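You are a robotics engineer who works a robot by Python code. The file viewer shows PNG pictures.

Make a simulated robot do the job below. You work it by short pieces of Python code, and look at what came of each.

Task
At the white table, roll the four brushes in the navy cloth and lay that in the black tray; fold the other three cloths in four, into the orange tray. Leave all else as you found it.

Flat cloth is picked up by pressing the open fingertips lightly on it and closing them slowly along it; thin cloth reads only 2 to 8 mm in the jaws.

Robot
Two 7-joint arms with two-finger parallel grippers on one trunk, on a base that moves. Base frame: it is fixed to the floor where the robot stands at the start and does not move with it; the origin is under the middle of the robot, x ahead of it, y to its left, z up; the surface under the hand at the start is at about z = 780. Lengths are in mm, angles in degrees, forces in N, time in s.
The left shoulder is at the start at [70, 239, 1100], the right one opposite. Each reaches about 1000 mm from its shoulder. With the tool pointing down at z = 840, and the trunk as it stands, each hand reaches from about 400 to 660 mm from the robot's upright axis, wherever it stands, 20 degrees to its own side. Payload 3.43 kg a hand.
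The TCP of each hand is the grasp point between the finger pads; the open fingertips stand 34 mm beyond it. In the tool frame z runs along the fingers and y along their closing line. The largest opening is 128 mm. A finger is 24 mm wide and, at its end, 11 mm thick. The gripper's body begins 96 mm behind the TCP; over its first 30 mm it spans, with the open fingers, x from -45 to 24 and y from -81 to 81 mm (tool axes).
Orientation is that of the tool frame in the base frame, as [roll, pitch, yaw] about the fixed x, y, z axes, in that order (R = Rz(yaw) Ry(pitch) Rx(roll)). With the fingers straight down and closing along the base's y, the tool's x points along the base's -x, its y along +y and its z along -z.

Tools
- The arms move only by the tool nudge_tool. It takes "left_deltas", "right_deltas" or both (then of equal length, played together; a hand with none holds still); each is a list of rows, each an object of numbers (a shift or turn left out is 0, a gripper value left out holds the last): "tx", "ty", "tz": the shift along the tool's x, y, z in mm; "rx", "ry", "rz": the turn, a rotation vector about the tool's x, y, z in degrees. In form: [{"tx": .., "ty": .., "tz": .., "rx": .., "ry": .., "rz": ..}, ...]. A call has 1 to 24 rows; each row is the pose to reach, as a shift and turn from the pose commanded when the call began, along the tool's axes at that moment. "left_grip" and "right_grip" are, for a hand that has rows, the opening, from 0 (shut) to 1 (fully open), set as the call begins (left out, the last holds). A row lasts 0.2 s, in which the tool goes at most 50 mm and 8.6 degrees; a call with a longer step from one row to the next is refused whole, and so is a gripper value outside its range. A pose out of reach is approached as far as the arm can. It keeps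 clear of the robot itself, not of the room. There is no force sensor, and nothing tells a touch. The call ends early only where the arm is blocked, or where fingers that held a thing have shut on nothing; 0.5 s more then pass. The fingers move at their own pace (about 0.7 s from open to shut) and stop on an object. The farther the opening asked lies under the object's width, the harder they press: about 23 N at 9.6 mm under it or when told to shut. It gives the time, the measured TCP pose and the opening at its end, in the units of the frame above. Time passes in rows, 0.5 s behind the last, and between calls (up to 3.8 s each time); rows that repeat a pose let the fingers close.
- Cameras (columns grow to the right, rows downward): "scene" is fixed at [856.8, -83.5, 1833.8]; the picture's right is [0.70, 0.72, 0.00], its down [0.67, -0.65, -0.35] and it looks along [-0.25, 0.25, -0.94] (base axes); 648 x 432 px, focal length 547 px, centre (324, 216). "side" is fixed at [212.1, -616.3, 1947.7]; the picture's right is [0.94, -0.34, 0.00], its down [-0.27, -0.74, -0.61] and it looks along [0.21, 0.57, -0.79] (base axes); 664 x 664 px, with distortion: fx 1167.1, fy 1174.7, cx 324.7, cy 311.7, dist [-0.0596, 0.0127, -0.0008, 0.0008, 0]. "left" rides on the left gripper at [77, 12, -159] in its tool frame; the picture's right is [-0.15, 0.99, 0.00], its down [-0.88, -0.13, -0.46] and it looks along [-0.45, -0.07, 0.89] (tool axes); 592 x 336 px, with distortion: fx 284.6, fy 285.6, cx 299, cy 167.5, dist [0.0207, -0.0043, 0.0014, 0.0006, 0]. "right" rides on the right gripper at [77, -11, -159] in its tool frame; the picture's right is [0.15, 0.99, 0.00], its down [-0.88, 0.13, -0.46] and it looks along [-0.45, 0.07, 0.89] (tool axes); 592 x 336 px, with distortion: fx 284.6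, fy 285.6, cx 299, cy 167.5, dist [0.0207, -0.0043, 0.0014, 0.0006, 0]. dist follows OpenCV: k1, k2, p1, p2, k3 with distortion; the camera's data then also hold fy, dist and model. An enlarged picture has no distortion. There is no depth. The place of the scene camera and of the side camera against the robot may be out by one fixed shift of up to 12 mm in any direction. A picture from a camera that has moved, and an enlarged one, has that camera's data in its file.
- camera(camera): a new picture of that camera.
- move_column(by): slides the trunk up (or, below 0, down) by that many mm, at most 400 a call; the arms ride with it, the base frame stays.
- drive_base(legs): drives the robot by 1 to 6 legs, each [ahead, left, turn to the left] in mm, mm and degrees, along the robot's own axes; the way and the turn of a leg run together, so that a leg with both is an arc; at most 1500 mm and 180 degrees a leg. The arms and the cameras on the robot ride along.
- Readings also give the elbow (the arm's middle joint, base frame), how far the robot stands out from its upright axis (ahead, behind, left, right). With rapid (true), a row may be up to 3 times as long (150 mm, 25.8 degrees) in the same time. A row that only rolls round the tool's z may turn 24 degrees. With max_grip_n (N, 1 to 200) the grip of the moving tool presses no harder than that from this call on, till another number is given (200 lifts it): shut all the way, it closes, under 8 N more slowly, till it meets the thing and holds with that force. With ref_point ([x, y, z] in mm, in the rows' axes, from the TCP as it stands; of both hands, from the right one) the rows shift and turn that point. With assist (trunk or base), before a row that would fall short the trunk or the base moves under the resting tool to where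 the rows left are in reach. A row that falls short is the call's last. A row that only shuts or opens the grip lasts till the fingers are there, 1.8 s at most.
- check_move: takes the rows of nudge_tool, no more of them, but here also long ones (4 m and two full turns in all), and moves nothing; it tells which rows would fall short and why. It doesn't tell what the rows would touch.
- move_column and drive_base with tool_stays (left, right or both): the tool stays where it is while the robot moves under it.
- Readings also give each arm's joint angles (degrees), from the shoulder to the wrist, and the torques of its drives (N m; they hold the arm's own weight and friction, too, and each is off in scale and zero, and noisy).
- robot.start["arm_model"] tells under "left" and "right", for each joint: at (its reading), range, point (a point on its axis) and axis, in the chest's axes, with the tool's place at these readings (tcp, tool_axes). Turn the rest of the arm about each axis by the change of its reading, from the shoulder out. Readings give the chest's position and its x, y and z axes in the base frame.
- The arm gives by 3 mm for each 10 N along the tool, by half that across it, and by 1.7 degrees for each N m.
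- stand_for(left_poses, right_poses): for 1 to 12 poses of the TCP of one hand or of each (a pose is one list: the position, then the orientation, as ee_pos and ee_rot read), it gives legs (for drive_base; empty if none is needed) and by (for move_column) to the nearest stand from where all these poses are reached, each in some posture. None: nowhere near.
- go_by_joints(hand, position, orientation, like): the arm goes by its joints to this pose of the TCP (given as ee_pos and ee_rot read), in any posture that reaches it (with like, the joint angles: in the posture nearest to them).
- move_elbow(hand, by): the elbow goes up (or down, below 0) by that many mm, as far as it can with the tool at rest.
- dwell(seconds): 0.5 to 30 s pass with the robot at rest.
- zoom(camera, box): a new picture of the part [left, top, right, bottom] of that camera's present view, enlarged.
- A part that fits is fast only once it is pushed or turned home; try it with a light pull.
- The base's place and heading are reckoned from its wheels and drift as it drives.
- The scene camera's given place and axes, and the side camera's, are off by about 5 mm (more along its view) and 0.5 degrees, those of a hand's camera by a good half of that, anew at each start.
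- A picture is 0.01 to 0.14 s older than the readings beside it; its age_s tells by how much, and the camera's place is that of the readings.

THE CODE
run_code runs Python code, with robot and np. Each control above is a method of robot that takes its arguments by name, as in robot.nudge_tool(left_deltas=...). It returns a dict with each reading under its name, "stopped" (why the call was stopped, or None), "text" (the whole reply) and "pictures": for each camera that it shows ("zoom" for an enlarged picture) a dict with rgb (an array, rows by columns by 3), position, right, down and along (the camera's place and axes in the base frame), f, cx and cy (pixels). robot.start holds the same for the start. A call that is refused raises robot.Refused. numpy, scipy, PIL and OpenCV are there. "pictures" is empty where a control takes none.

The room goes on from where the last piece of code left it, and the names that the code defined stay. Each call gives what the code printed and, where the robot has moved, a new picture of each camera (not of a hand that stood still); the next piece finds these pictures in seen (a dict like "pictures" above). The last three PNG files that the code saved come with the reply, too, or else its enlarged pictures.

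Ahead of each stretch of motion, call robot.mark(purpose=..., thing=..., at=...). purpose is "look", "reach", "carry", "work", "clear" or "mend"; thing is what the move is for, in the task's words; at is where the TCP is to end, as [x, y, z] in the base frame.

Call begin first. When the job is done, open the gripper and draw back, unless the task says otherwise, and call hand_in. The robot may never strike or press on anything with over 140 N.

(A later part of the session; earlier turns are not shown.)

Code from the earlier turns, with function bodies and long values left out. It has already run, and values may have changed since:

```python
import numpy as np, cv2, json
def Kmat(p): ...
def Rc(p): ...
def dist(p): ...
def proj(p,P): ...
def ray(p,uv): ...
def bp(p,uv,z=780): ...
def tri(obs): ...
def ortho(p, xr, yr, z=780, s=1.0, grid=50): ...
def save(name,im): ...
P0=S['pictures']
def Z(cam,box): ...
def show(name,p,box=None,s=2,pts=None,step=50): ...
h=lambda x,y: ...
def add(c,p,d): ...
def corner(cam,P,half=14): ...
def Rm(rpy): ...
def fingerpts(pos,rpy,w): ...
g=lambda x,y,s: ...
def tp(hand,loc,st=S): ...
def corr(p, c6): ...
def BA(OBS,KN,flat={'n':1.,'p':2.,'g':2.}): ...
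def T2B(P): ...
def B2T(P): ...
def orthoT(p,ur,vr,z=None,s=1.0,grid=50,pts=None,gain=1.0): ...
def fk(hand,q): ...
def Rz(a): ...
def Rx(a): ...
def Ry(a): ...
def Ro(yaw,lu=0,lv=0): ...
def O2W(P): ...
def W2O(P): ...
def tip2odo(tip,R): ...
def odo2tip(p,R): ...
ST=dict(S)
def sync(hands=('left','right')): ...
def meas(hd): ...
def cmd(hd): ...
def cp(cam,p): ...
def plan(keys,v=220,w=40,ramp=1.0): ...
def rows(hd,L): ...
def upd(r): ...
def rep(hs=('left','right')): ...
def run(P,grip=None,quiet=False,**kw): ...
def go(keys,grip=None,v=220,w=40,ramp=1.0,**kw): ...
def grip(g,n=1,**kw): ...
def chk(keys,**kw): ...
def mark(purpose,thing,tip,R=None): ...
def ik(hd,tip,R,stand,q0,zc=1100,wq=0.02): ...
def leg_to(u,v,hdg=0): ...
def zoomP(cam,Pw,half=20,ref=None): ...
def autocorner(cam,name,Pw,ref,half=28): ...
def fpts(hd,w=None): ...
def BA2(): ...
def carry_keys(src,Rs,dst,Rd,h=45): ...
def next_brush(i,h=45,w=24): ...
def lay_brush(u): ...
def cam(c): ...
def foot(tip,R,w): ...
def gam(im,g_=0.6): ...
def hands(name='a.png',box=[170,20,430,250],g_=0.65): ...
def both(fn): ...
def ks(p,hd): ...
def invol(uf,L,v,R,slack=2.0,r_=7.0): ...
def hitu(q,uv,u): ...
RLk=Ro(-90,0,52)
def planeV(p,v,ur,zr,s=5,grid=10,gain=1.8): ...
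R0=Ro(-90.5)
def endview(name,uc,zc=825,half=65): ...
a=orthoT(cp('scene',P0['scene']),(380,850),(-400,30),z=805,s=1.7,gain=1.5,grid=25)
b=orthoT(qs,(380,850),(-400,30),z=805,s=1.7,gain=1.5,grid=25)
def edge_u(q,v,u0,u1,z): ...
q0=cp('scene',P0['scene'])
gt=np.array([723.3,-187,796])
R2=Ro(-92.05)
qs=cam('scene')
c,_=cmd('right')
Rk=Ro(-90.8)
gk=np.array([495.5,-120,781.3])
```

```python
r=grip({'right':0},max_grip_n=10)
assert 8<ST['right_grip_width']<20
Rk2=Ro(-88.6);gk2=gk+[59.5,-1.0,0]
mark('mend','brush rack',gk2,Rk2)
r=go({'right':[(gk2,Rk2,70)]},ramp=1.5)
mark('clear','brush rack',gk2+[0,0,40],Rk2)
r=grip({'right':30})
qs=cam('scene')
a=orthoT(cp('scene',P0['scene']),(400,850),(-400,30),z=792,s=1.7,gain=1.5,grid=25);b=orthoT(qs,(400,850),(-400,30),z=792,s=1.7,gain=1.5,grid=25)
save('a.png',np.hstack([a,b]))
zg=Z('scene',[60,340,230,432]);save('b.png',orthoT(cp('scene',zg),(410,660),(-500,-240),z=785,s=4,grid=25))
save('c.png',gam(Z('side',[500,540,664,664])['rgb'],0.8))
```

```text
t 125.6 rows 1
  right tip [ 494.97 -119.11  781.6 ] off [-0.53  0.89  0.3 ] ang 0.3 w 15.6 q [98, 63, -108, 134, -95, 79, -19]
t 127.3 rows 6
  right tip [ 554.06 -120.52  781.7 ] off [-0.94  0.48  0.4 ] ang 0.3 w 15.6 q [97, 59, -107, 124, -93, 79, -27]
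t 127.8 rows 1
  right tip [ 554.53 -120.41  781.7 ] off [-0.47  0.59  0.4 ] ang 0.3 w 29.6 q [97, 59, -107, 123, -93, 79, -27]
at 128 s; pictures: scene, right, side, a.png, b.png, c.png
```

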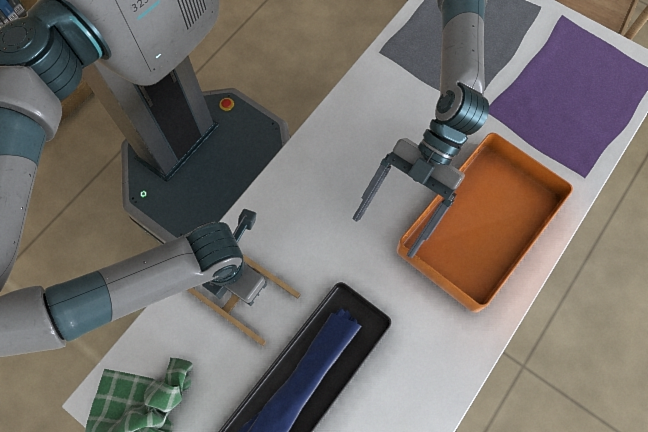

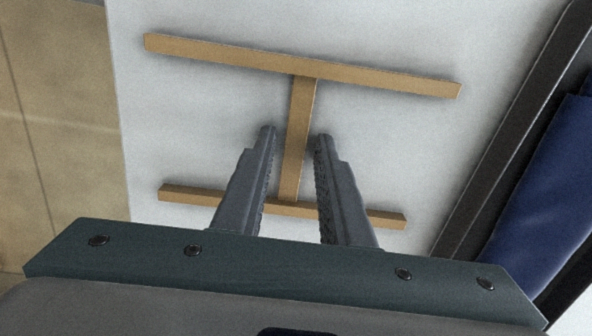

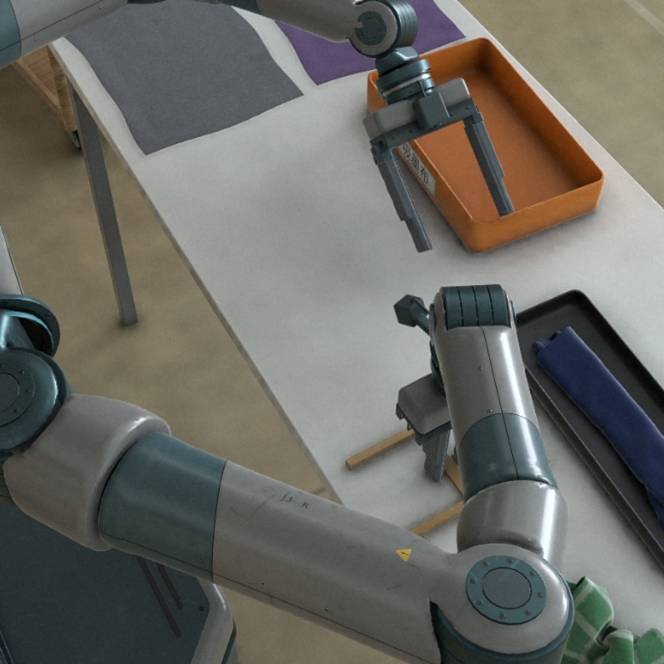

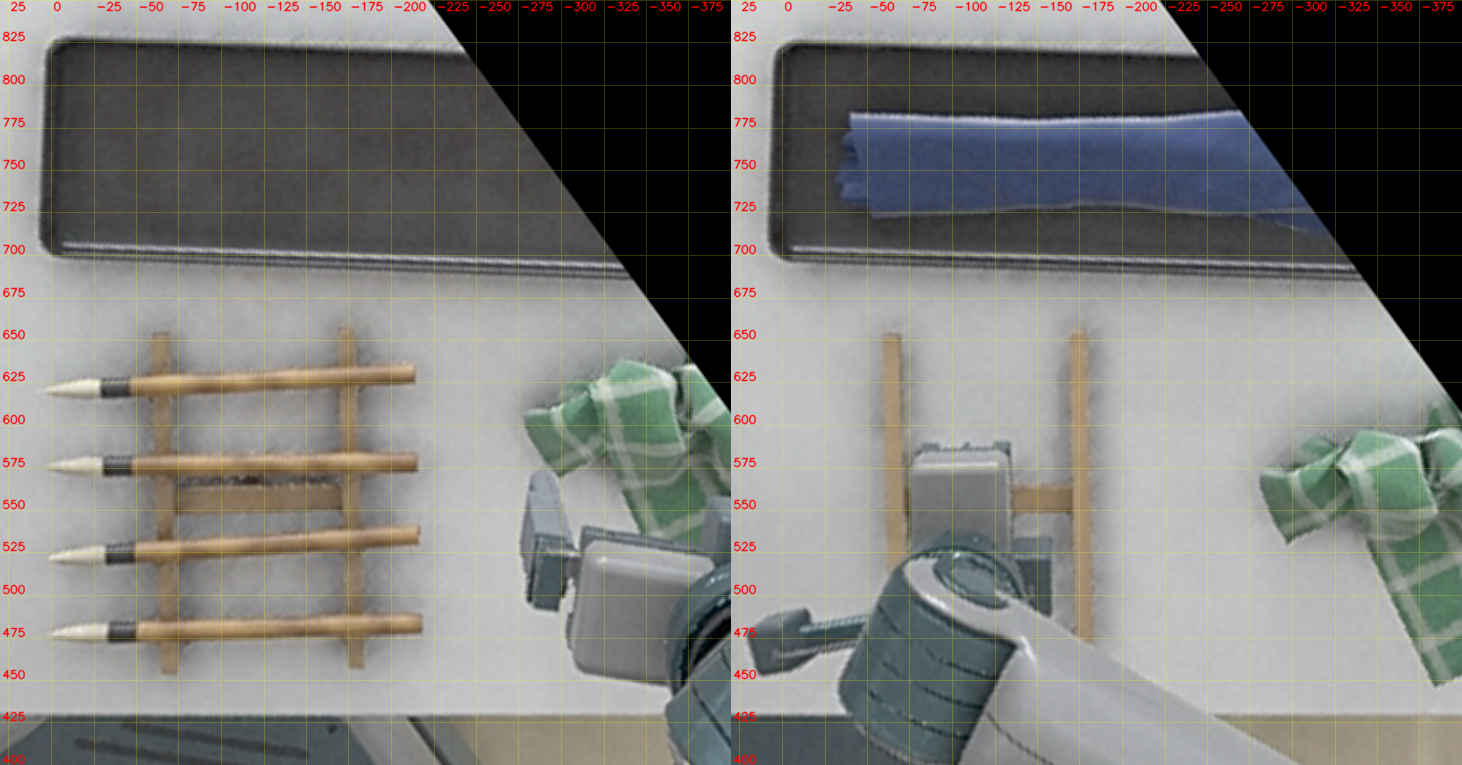

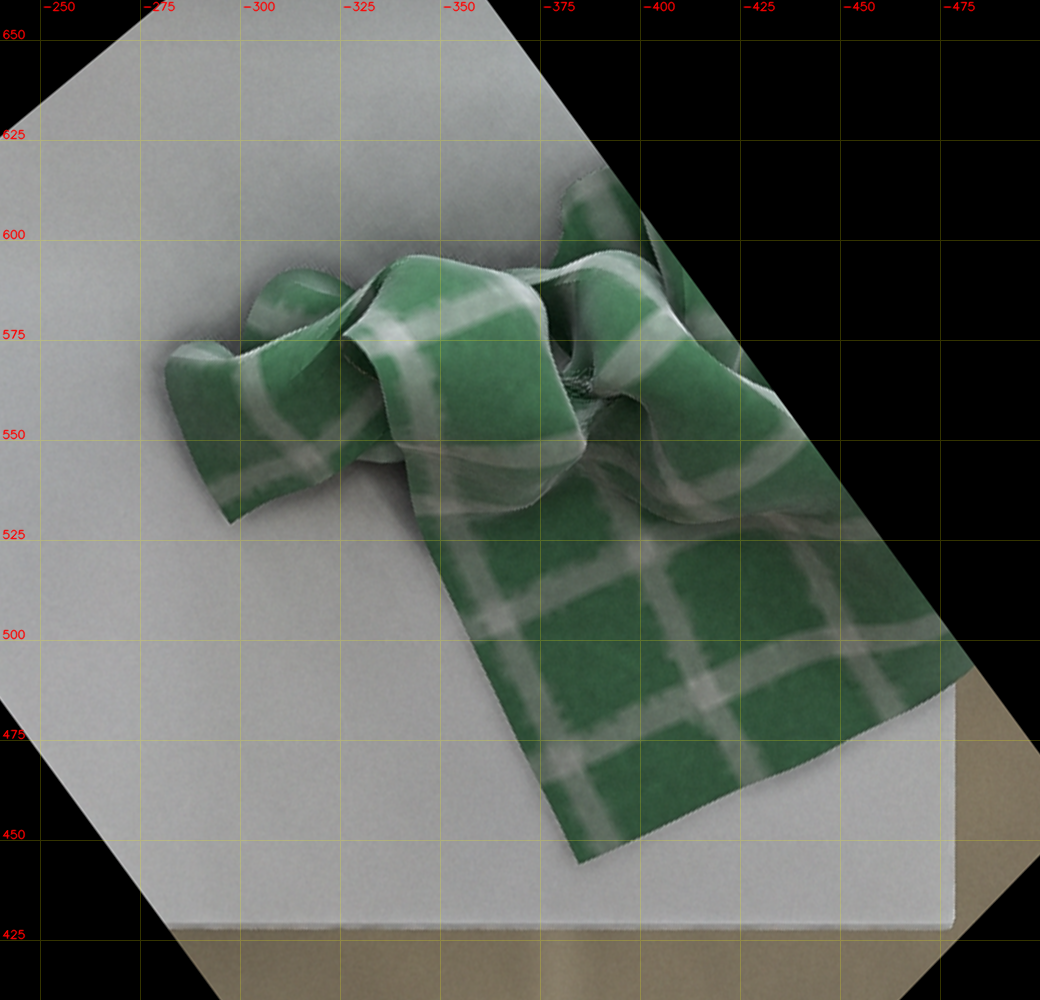

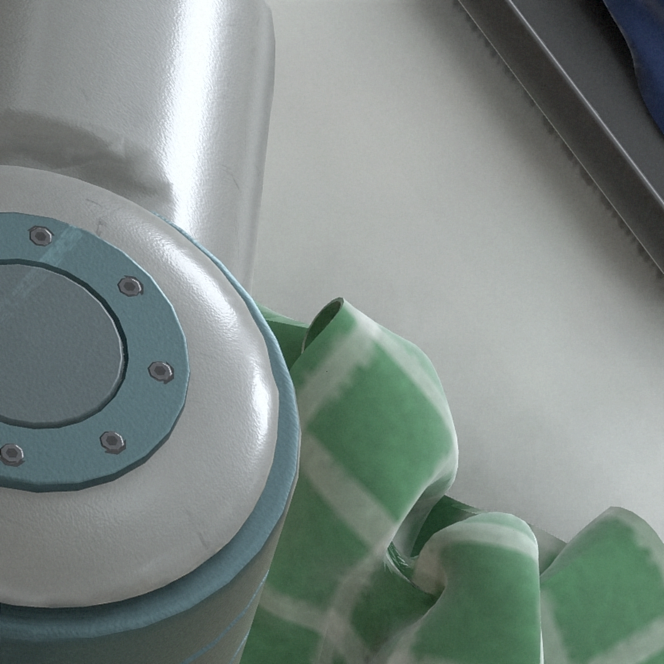

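```python
c,_=cmd('right');cl,_=cmd('left')
RA=Ro(-154);pA=np.array([467,-394.5,778.4])
RLw=Ro(-90,0,72);pw=np.array([575,430,935.])
keys={'right':[(c+[0,0,26],Rk2,130),((535,-200,850),Ro(-108)),((480,-365,840),Ro(-148)),(pA+[0,0,24],RA,130)],
      'left':[(cl+[-6,12,8],RLk),((670,220,890),Ro(-90,0,58)),((590,400,930),Ro(-90,0,70)),(pw,RLw)]}
chk(keys)
mark('reach','green cloth corner',pA,RA)
r=go(keys,grip={'right':30,'left':60})
zr=Z('right',[120,0,480,204])
save('a.png',orthoT(cp('right',zr),(410,560),(-470,-320),z=781,s=5,grid=25,pts=foot(pA,RA,30)))
```

```text
N 12 every row is in reach
t 130.8 rows 12
  right tip [ 465.89 -393.78  803.2 ] off [-1.11  0.72  0.8 ] ang 0.3 w 29.6 q [103, 93, -106, 114, -92, 87, -5]
  left tip [573.93 429.43 936.19] off [-1.07 -0.57  1.19] ang 0.2 w 60.1 q [56, 74, -61, 106, 150, -61, -81]
at 131 s; pictures: scene, right, left, side, a.png
```

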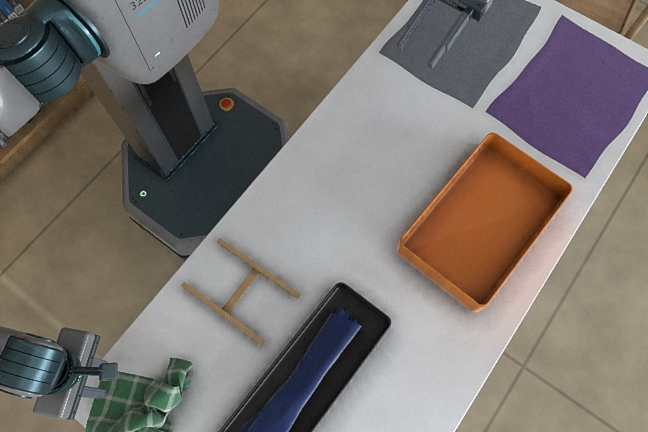

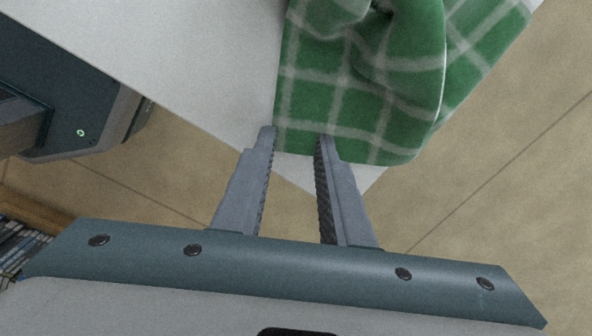

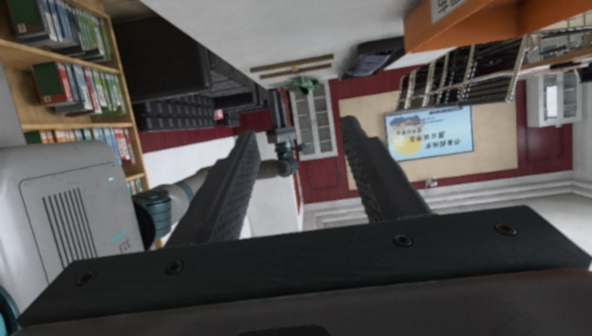

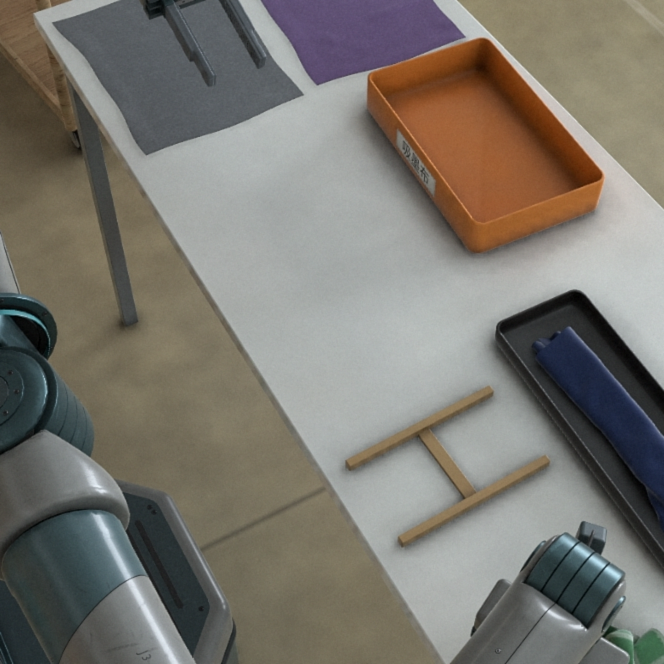

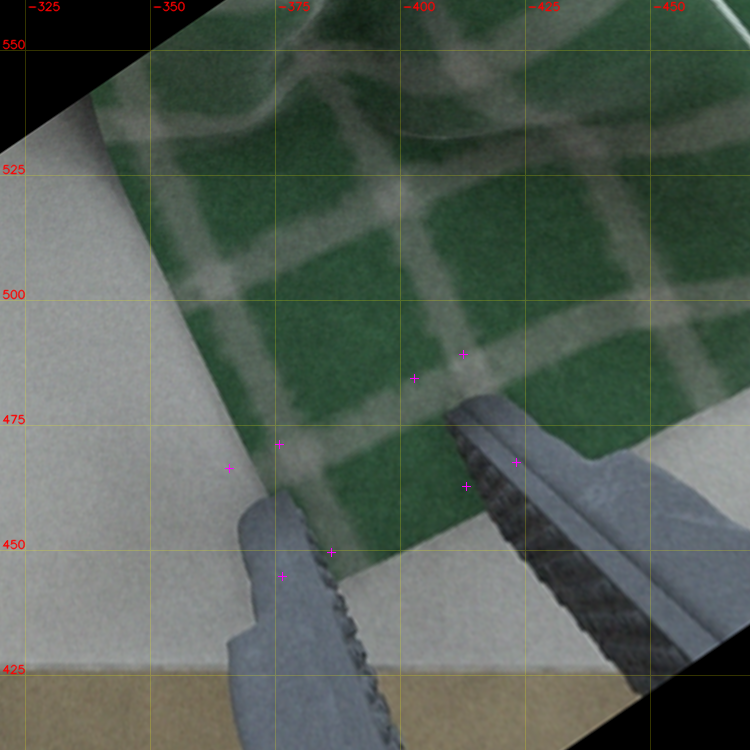

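```python
pA=np.array([466.8,-393.6,778.4])
r=go({'right':[(pA+[0,0,10],RA,60),(pA,RA,40)]})
r=grip({'right':0},max_grip_n=22)
save('a.png',gam(Z('right',[150,20,450,230])['rgb'],0.8))
for lean,z_ in [(0,1235),(-35,1235)]:
    Rh=Ro(-130,0,lean)
    chk({'right':[((490,-390,900),RA),((520,-370,1150),Ro(-145,0,lean*.7)),((540,-200,z_),Rh),((560,200,z_),Ro(-90,0,lean))]})
```

```text
t 132.0 rows 4
  right tip [ 466.   -392.61  781.8 ] off [-0.8   0.99  3.4 ] ang 0.3 w 29.5 q [100, 93, -108, 114, -94, 83, -5]
t 133.2 rows 1
  right tip [ 466.19 -392.29  781.8 ] off [-0.61  1.31  3.4 ] ang 0.4 w 0.0 q [100, 93, -108, 114, -94, 83, -5]
N 24 every row is in reach
N 23 every row is in reach
at 133 s; pictures: scene, right, side, a.png
```

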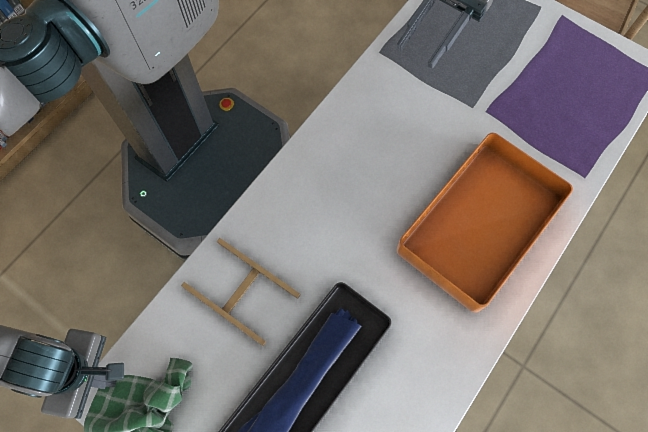

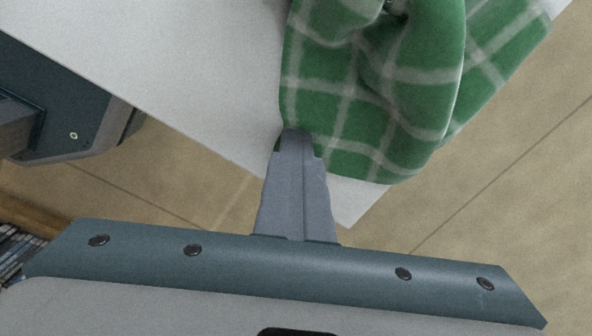

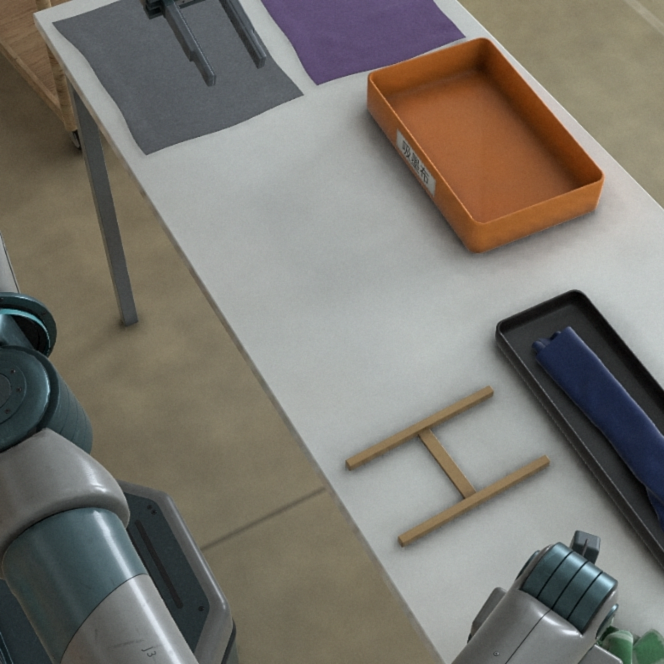

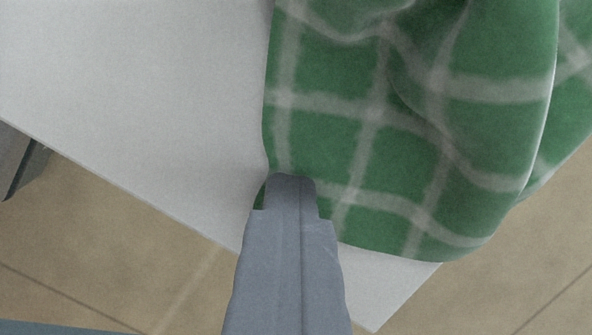

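```python
mark('mend','green cloth corner',pA+[5,-10,12],RA)
go({'right':[(pA+[0,0,9],RA,50)]},quiet=True)
r=go({'right':[(pA+[5.5,-11,14],RA,50)]},grip=58)
zr=Z('right',[150,0,510,204])
pA2=pA+[5.5,-11,0]
save('a.png',orthoT(cp('right',zr),(410,560),(-480,-330),z=781,s=5,grid=25,pts=foot(pA2,RA,58)))
```

```text
t 135.7 rows 3
  right tip [ 471.58 -403.66  793.4 ] off [-0.72  0.94  1.  ] ang 0.2 w 58.2 q [100, 92, -106, 112, -93, 85, -7]
at 136 s; pictures: scene, right, side, a.png
```

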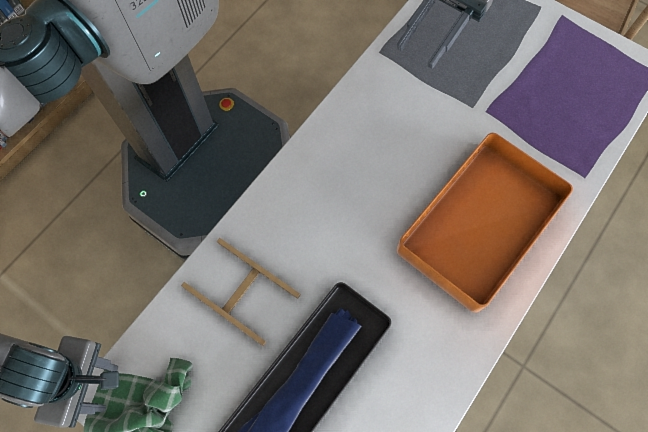

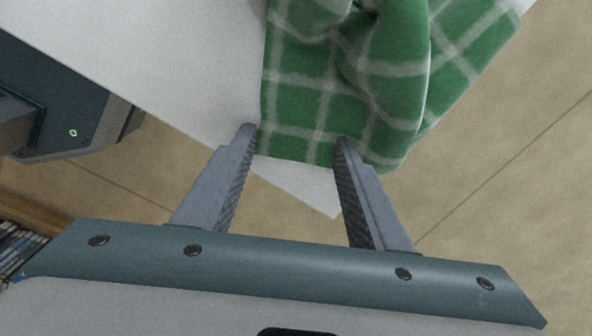

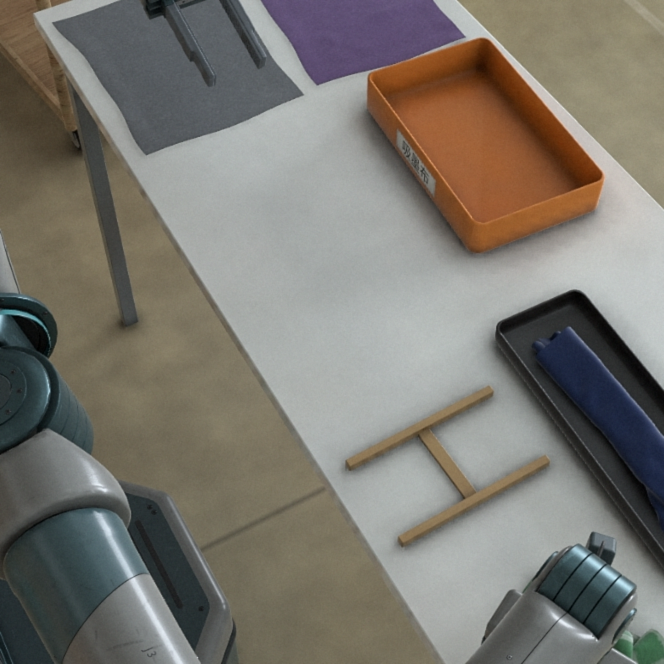

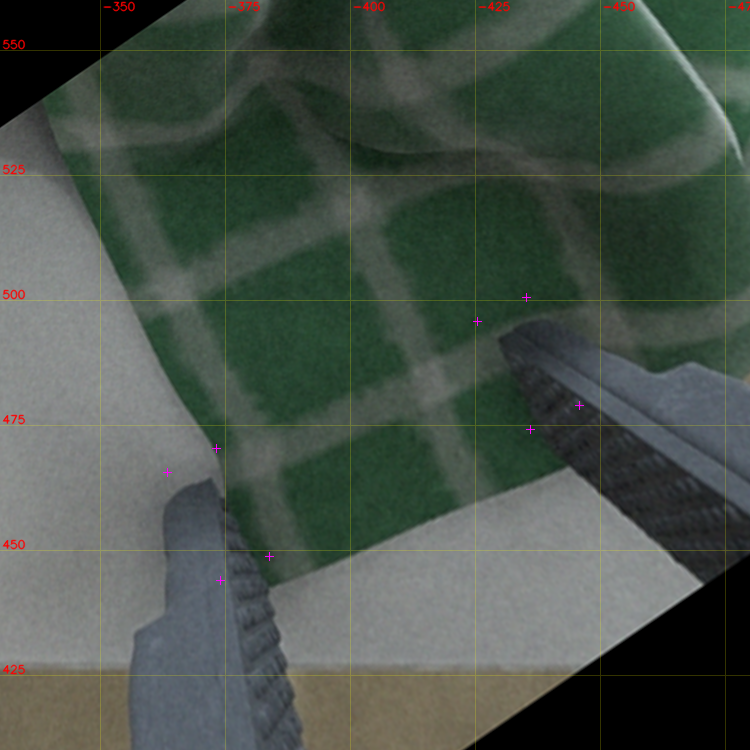

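```python
pA2=np.array([473.8,-408.6,778.6])
mark('mend','green cloth corner',pA2,RA)
r=go({'right':[(pA2+[0,0,8],RA,40),(pA2,RA,35)]})
r=grip({'right':0},max_grip_n=22)
save('a.png',gam(Z('right',[150,20,450,230])['rgb'],0.8))
```

```text
t 137.0 rows 4
  right tip [ 473.54 -407.74  781.8 ] off [-0.26  0.86  3.2 ] ang 0.2 w 58.1 q [99, 92, -107, 110, -93, 83, -8]
t 142.2 rows 1
  right tip [ 473.44 -407.64  782.  ] off [-0.36  0.96  3.4 ] ang 0.3 w 3.5 q [99, 92, -106, 111, -93, 83, -8]
at 142 s; pictures: scene, right, side, a.png
```

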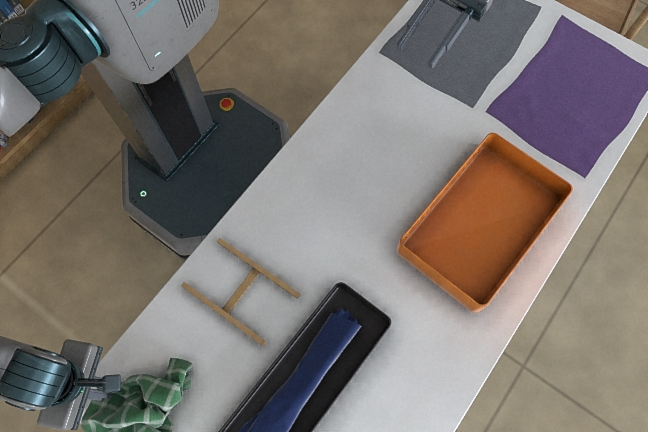

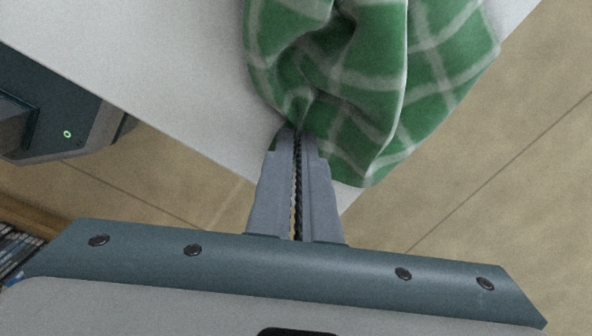

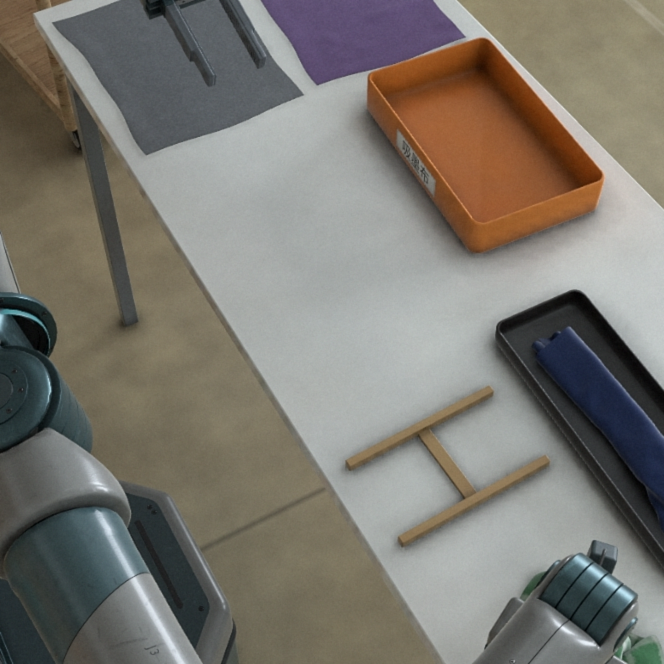

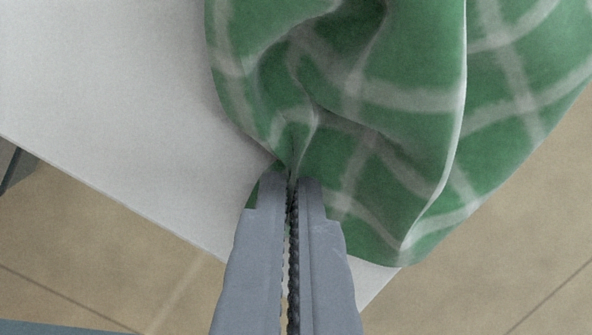

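```python
Rh=Ro(-140,0,-25)
mark('carry','green cloth',(540,-330,1255),Rh)
r=go({'right':[((478,-406,820),RA,110),((515,-395,980),Ro(-152,0,-6),200),((535,-375,1180),Ro(-145,0,-20),200),((540,-330,1255),Rh,180)]},ramp=2)
def upright(c,box,name,s=1.5,g_=0.8):
    z=Z(c,box);save(name,cv2.resize(gam(z['rgb'],g_)[::-1],None,fx=s,fy=s,interpolation=cv2.INTER_CUBIC));return z
zz=Z('left',[200,60,400,240]);save('a.png',planeV(cp('left',zz),-330,(380,700),(760,1300),s=1.7,grid=20,gain=1.2))
```

```text
t 146.9 rows 16
  right tip [ 538.16 -329.28 1255.64] off [-1.84  0.72  0.64] ang 0.3 w 3.5 q [160, 54, -142, 62, -37, 115, -33]
at 148 s; pictures: scene, right, side, a.png
```

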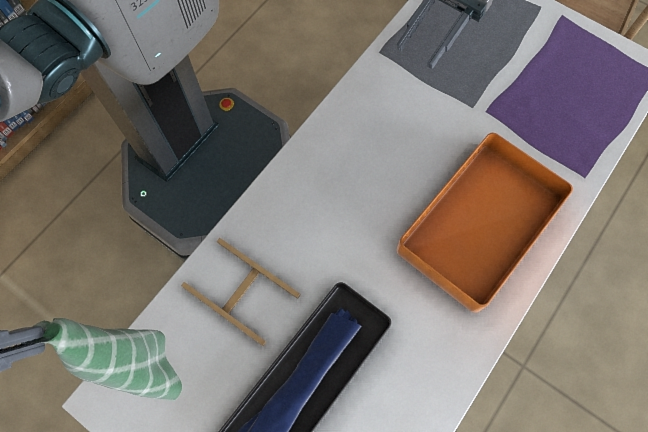

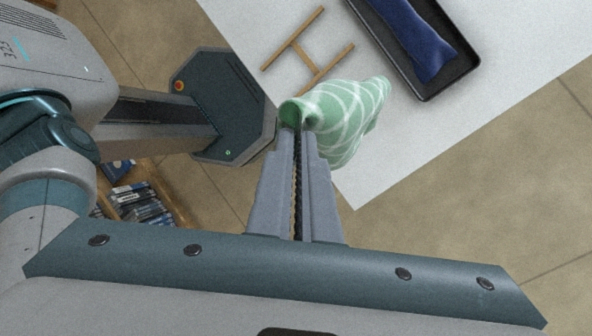

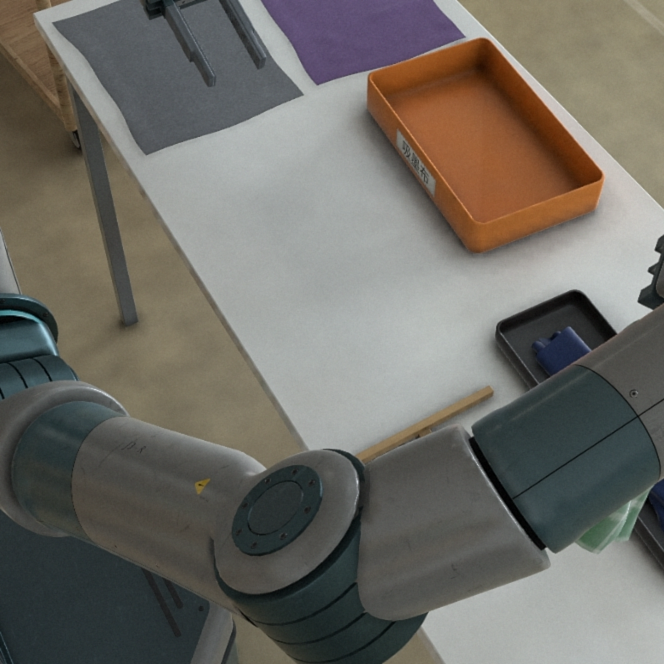

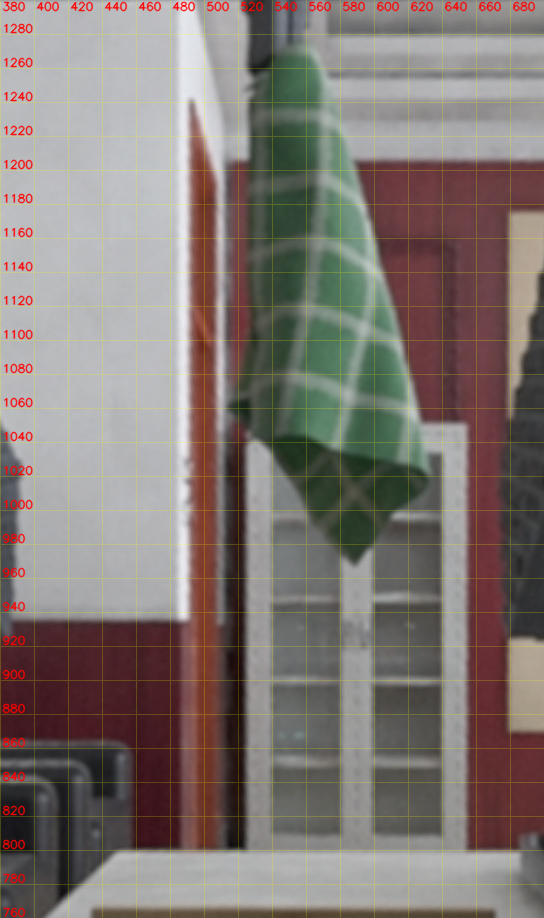

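```python
zA=Z('scene',[30,300,200,415]);show('a.png',zA,s=1.6)
zB=Z('right',[260,55,410,185]);show('b.png',zB,s=1.8)
q=cam('left');uv=proj(q,T2B([565,-330,1060]))[0];print(uv)
zC=Z('left',[uv[0]-45,uv[1]-42,uv[0]+45,uv[1]+42]);save('c.png',planeV(cp('left',zC),-330,(470,670),(940,1180),s=4,grid=20,gain=1.6))
```

```text
[311.96 161.68]
at 151 s; pictures: a.png, b.png, c.png
```

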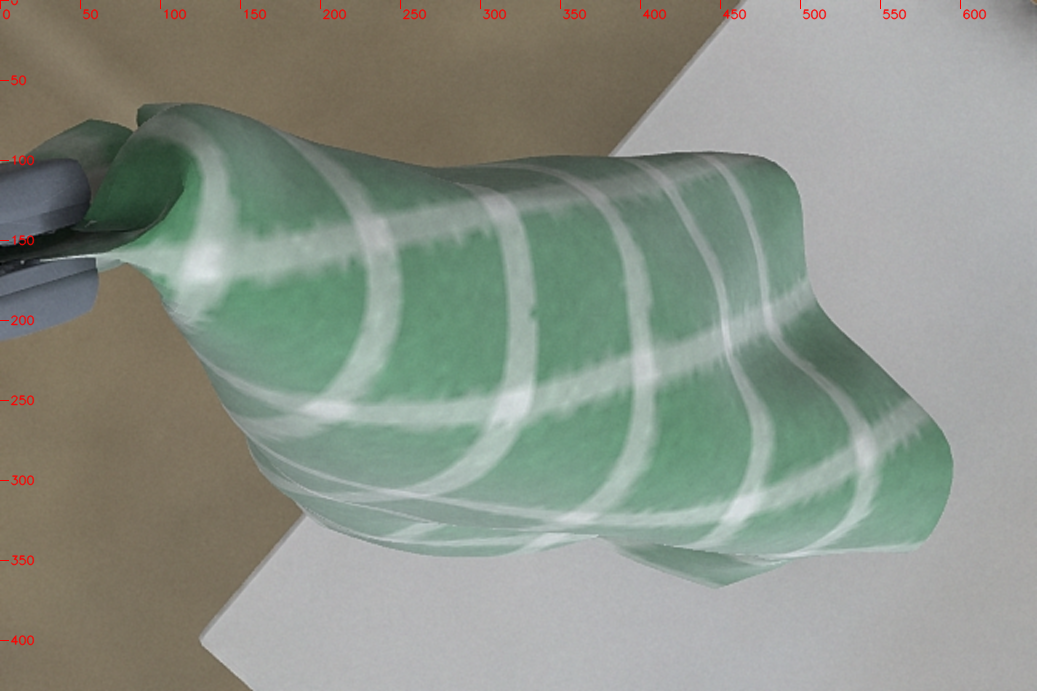

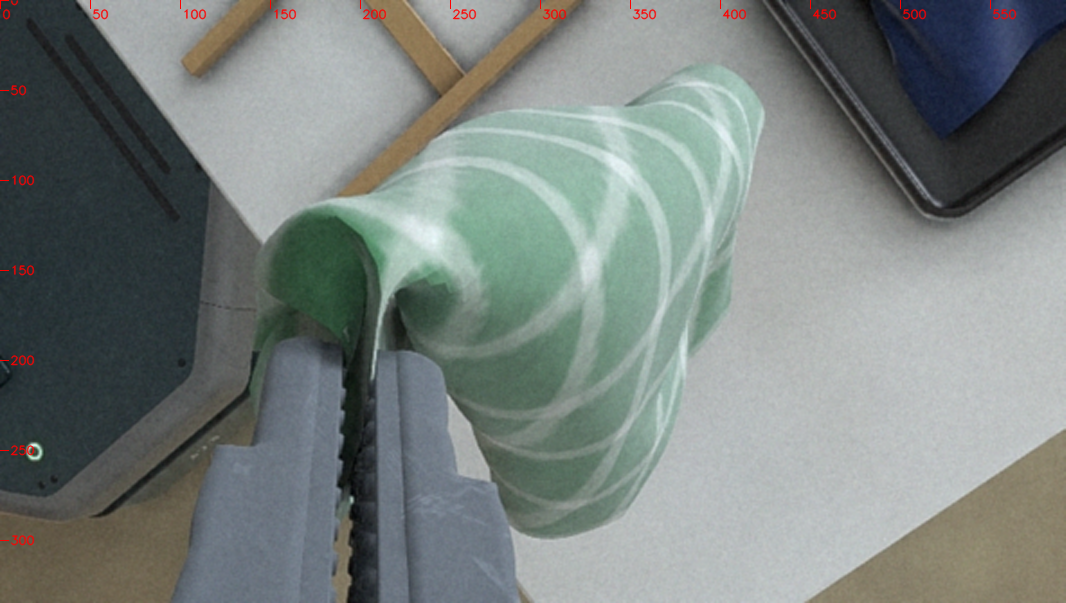

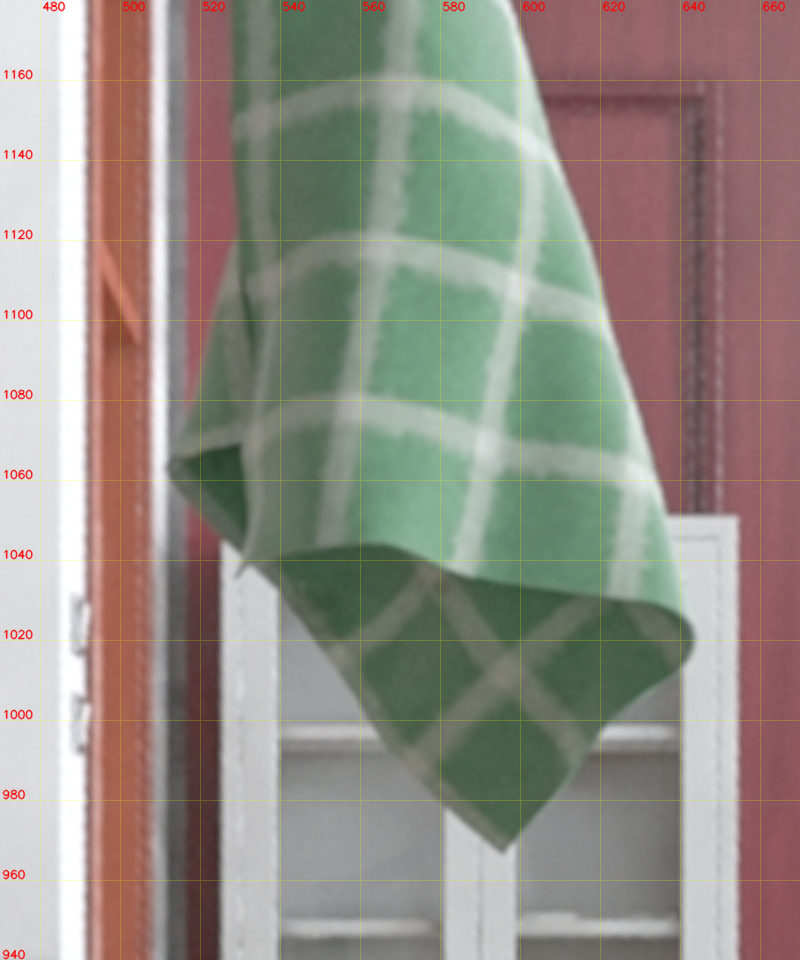

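```python
Rh2=Rz(-92)@Rh
keys={'right':[((570,-110,1205),Rz(-45)@Rh),((610,130,1170),Rh2)]}
chk(keys,v=200,w=36)
mark('carry','green cloth',(610,130,1170),Rh2)
r=go(keys,v=200,w=36,ramp=2.5)
zC=Z('left',[200,60,400,240]);save('a.png',planeV(cp('left',zC),150,(480,740),(850,1150),s=3,grid=20,gain=1.5))
```

```text
N 14 every row is in reach
t 155.0 rows 16
  right tip [ 608.7   130.98 1170.83] off [-1.3   0.98  0.83] ang 0.2 w 3.4 q [151, 20, -117, 107, -60, 71, 125]
at 156 s; pictures: scene, right, side, a.png
```

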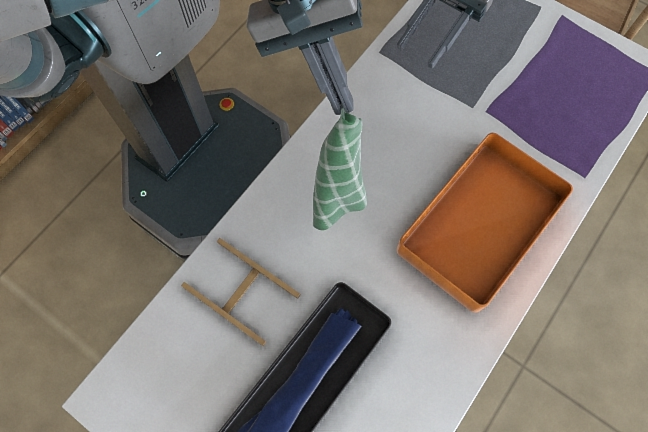

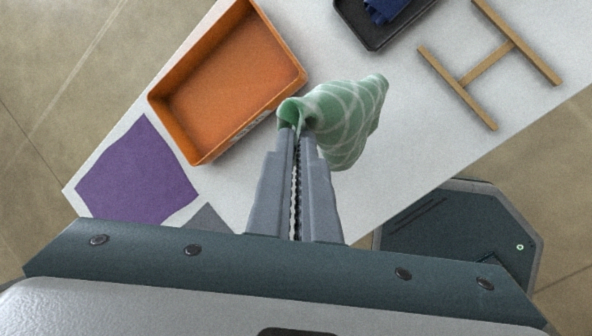

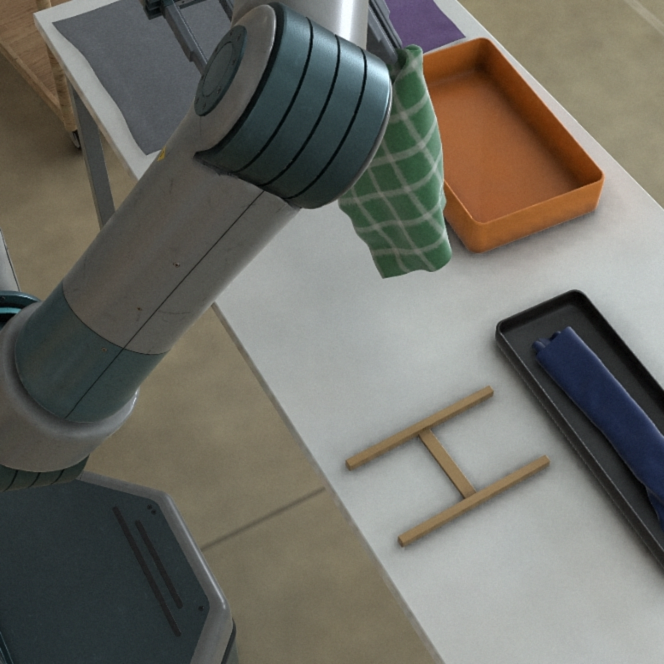

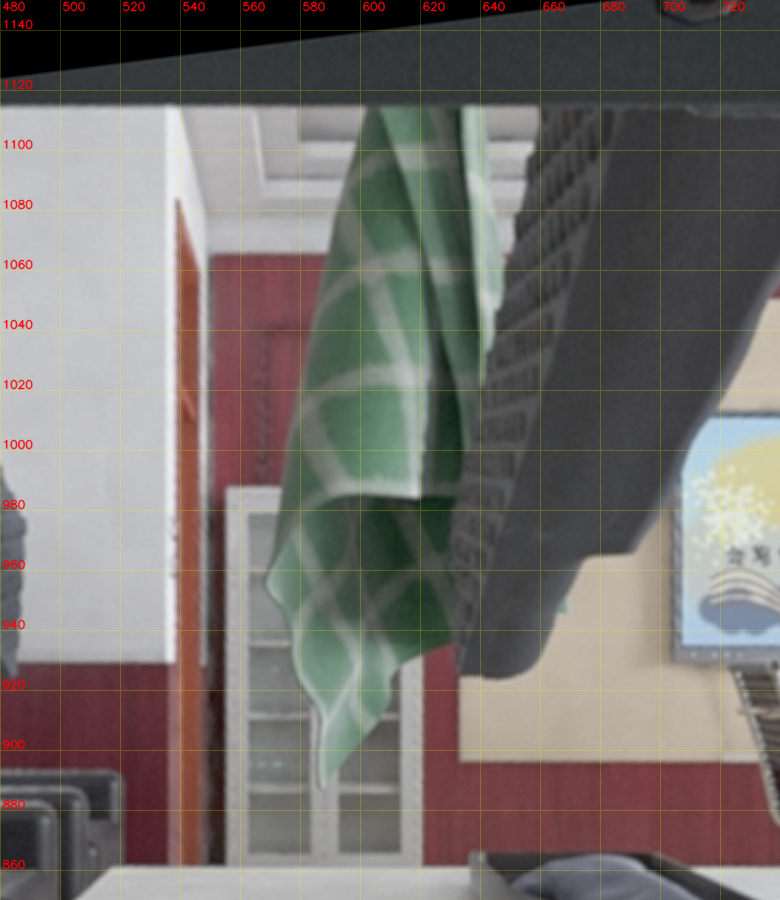

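```python
def inhand(q,hd='right'):
    # camera expressed so that it stays valid while the cloth rides with the hand
    m,R=meas(hd);return (q,m.copy(),R.copy())
V2=cp('left',zC)
pg=np.array([655,275,978.])
mark('reach','green cloth second corner',(655,130,960),RLw)
r=go({'left':[(pg,RLw)]},grip=90,v=150)
zD=Z('left',[190,60,410,240]);V3=cp('left',zD)
save('a.png',planeV(V3,140,(540,740),(860,1090),s=4,grid=20,gain=1.5))
show('b.png',Z('scene',[290,100,400,240]),s=1.8)
show('c.png',Z('side',[330,130,480,290]),s=1.2)
```

```text
t 158.9 rows 7
  left tip [654.25 275.12 978.91] off [-0.75  0.12  0.91] ang 0.3 w 90.1 q [70, 54, -67, 103, 137, -50, -61]
at 159 s; pictures: scene, left, side, a.png, b.png, c.png
```

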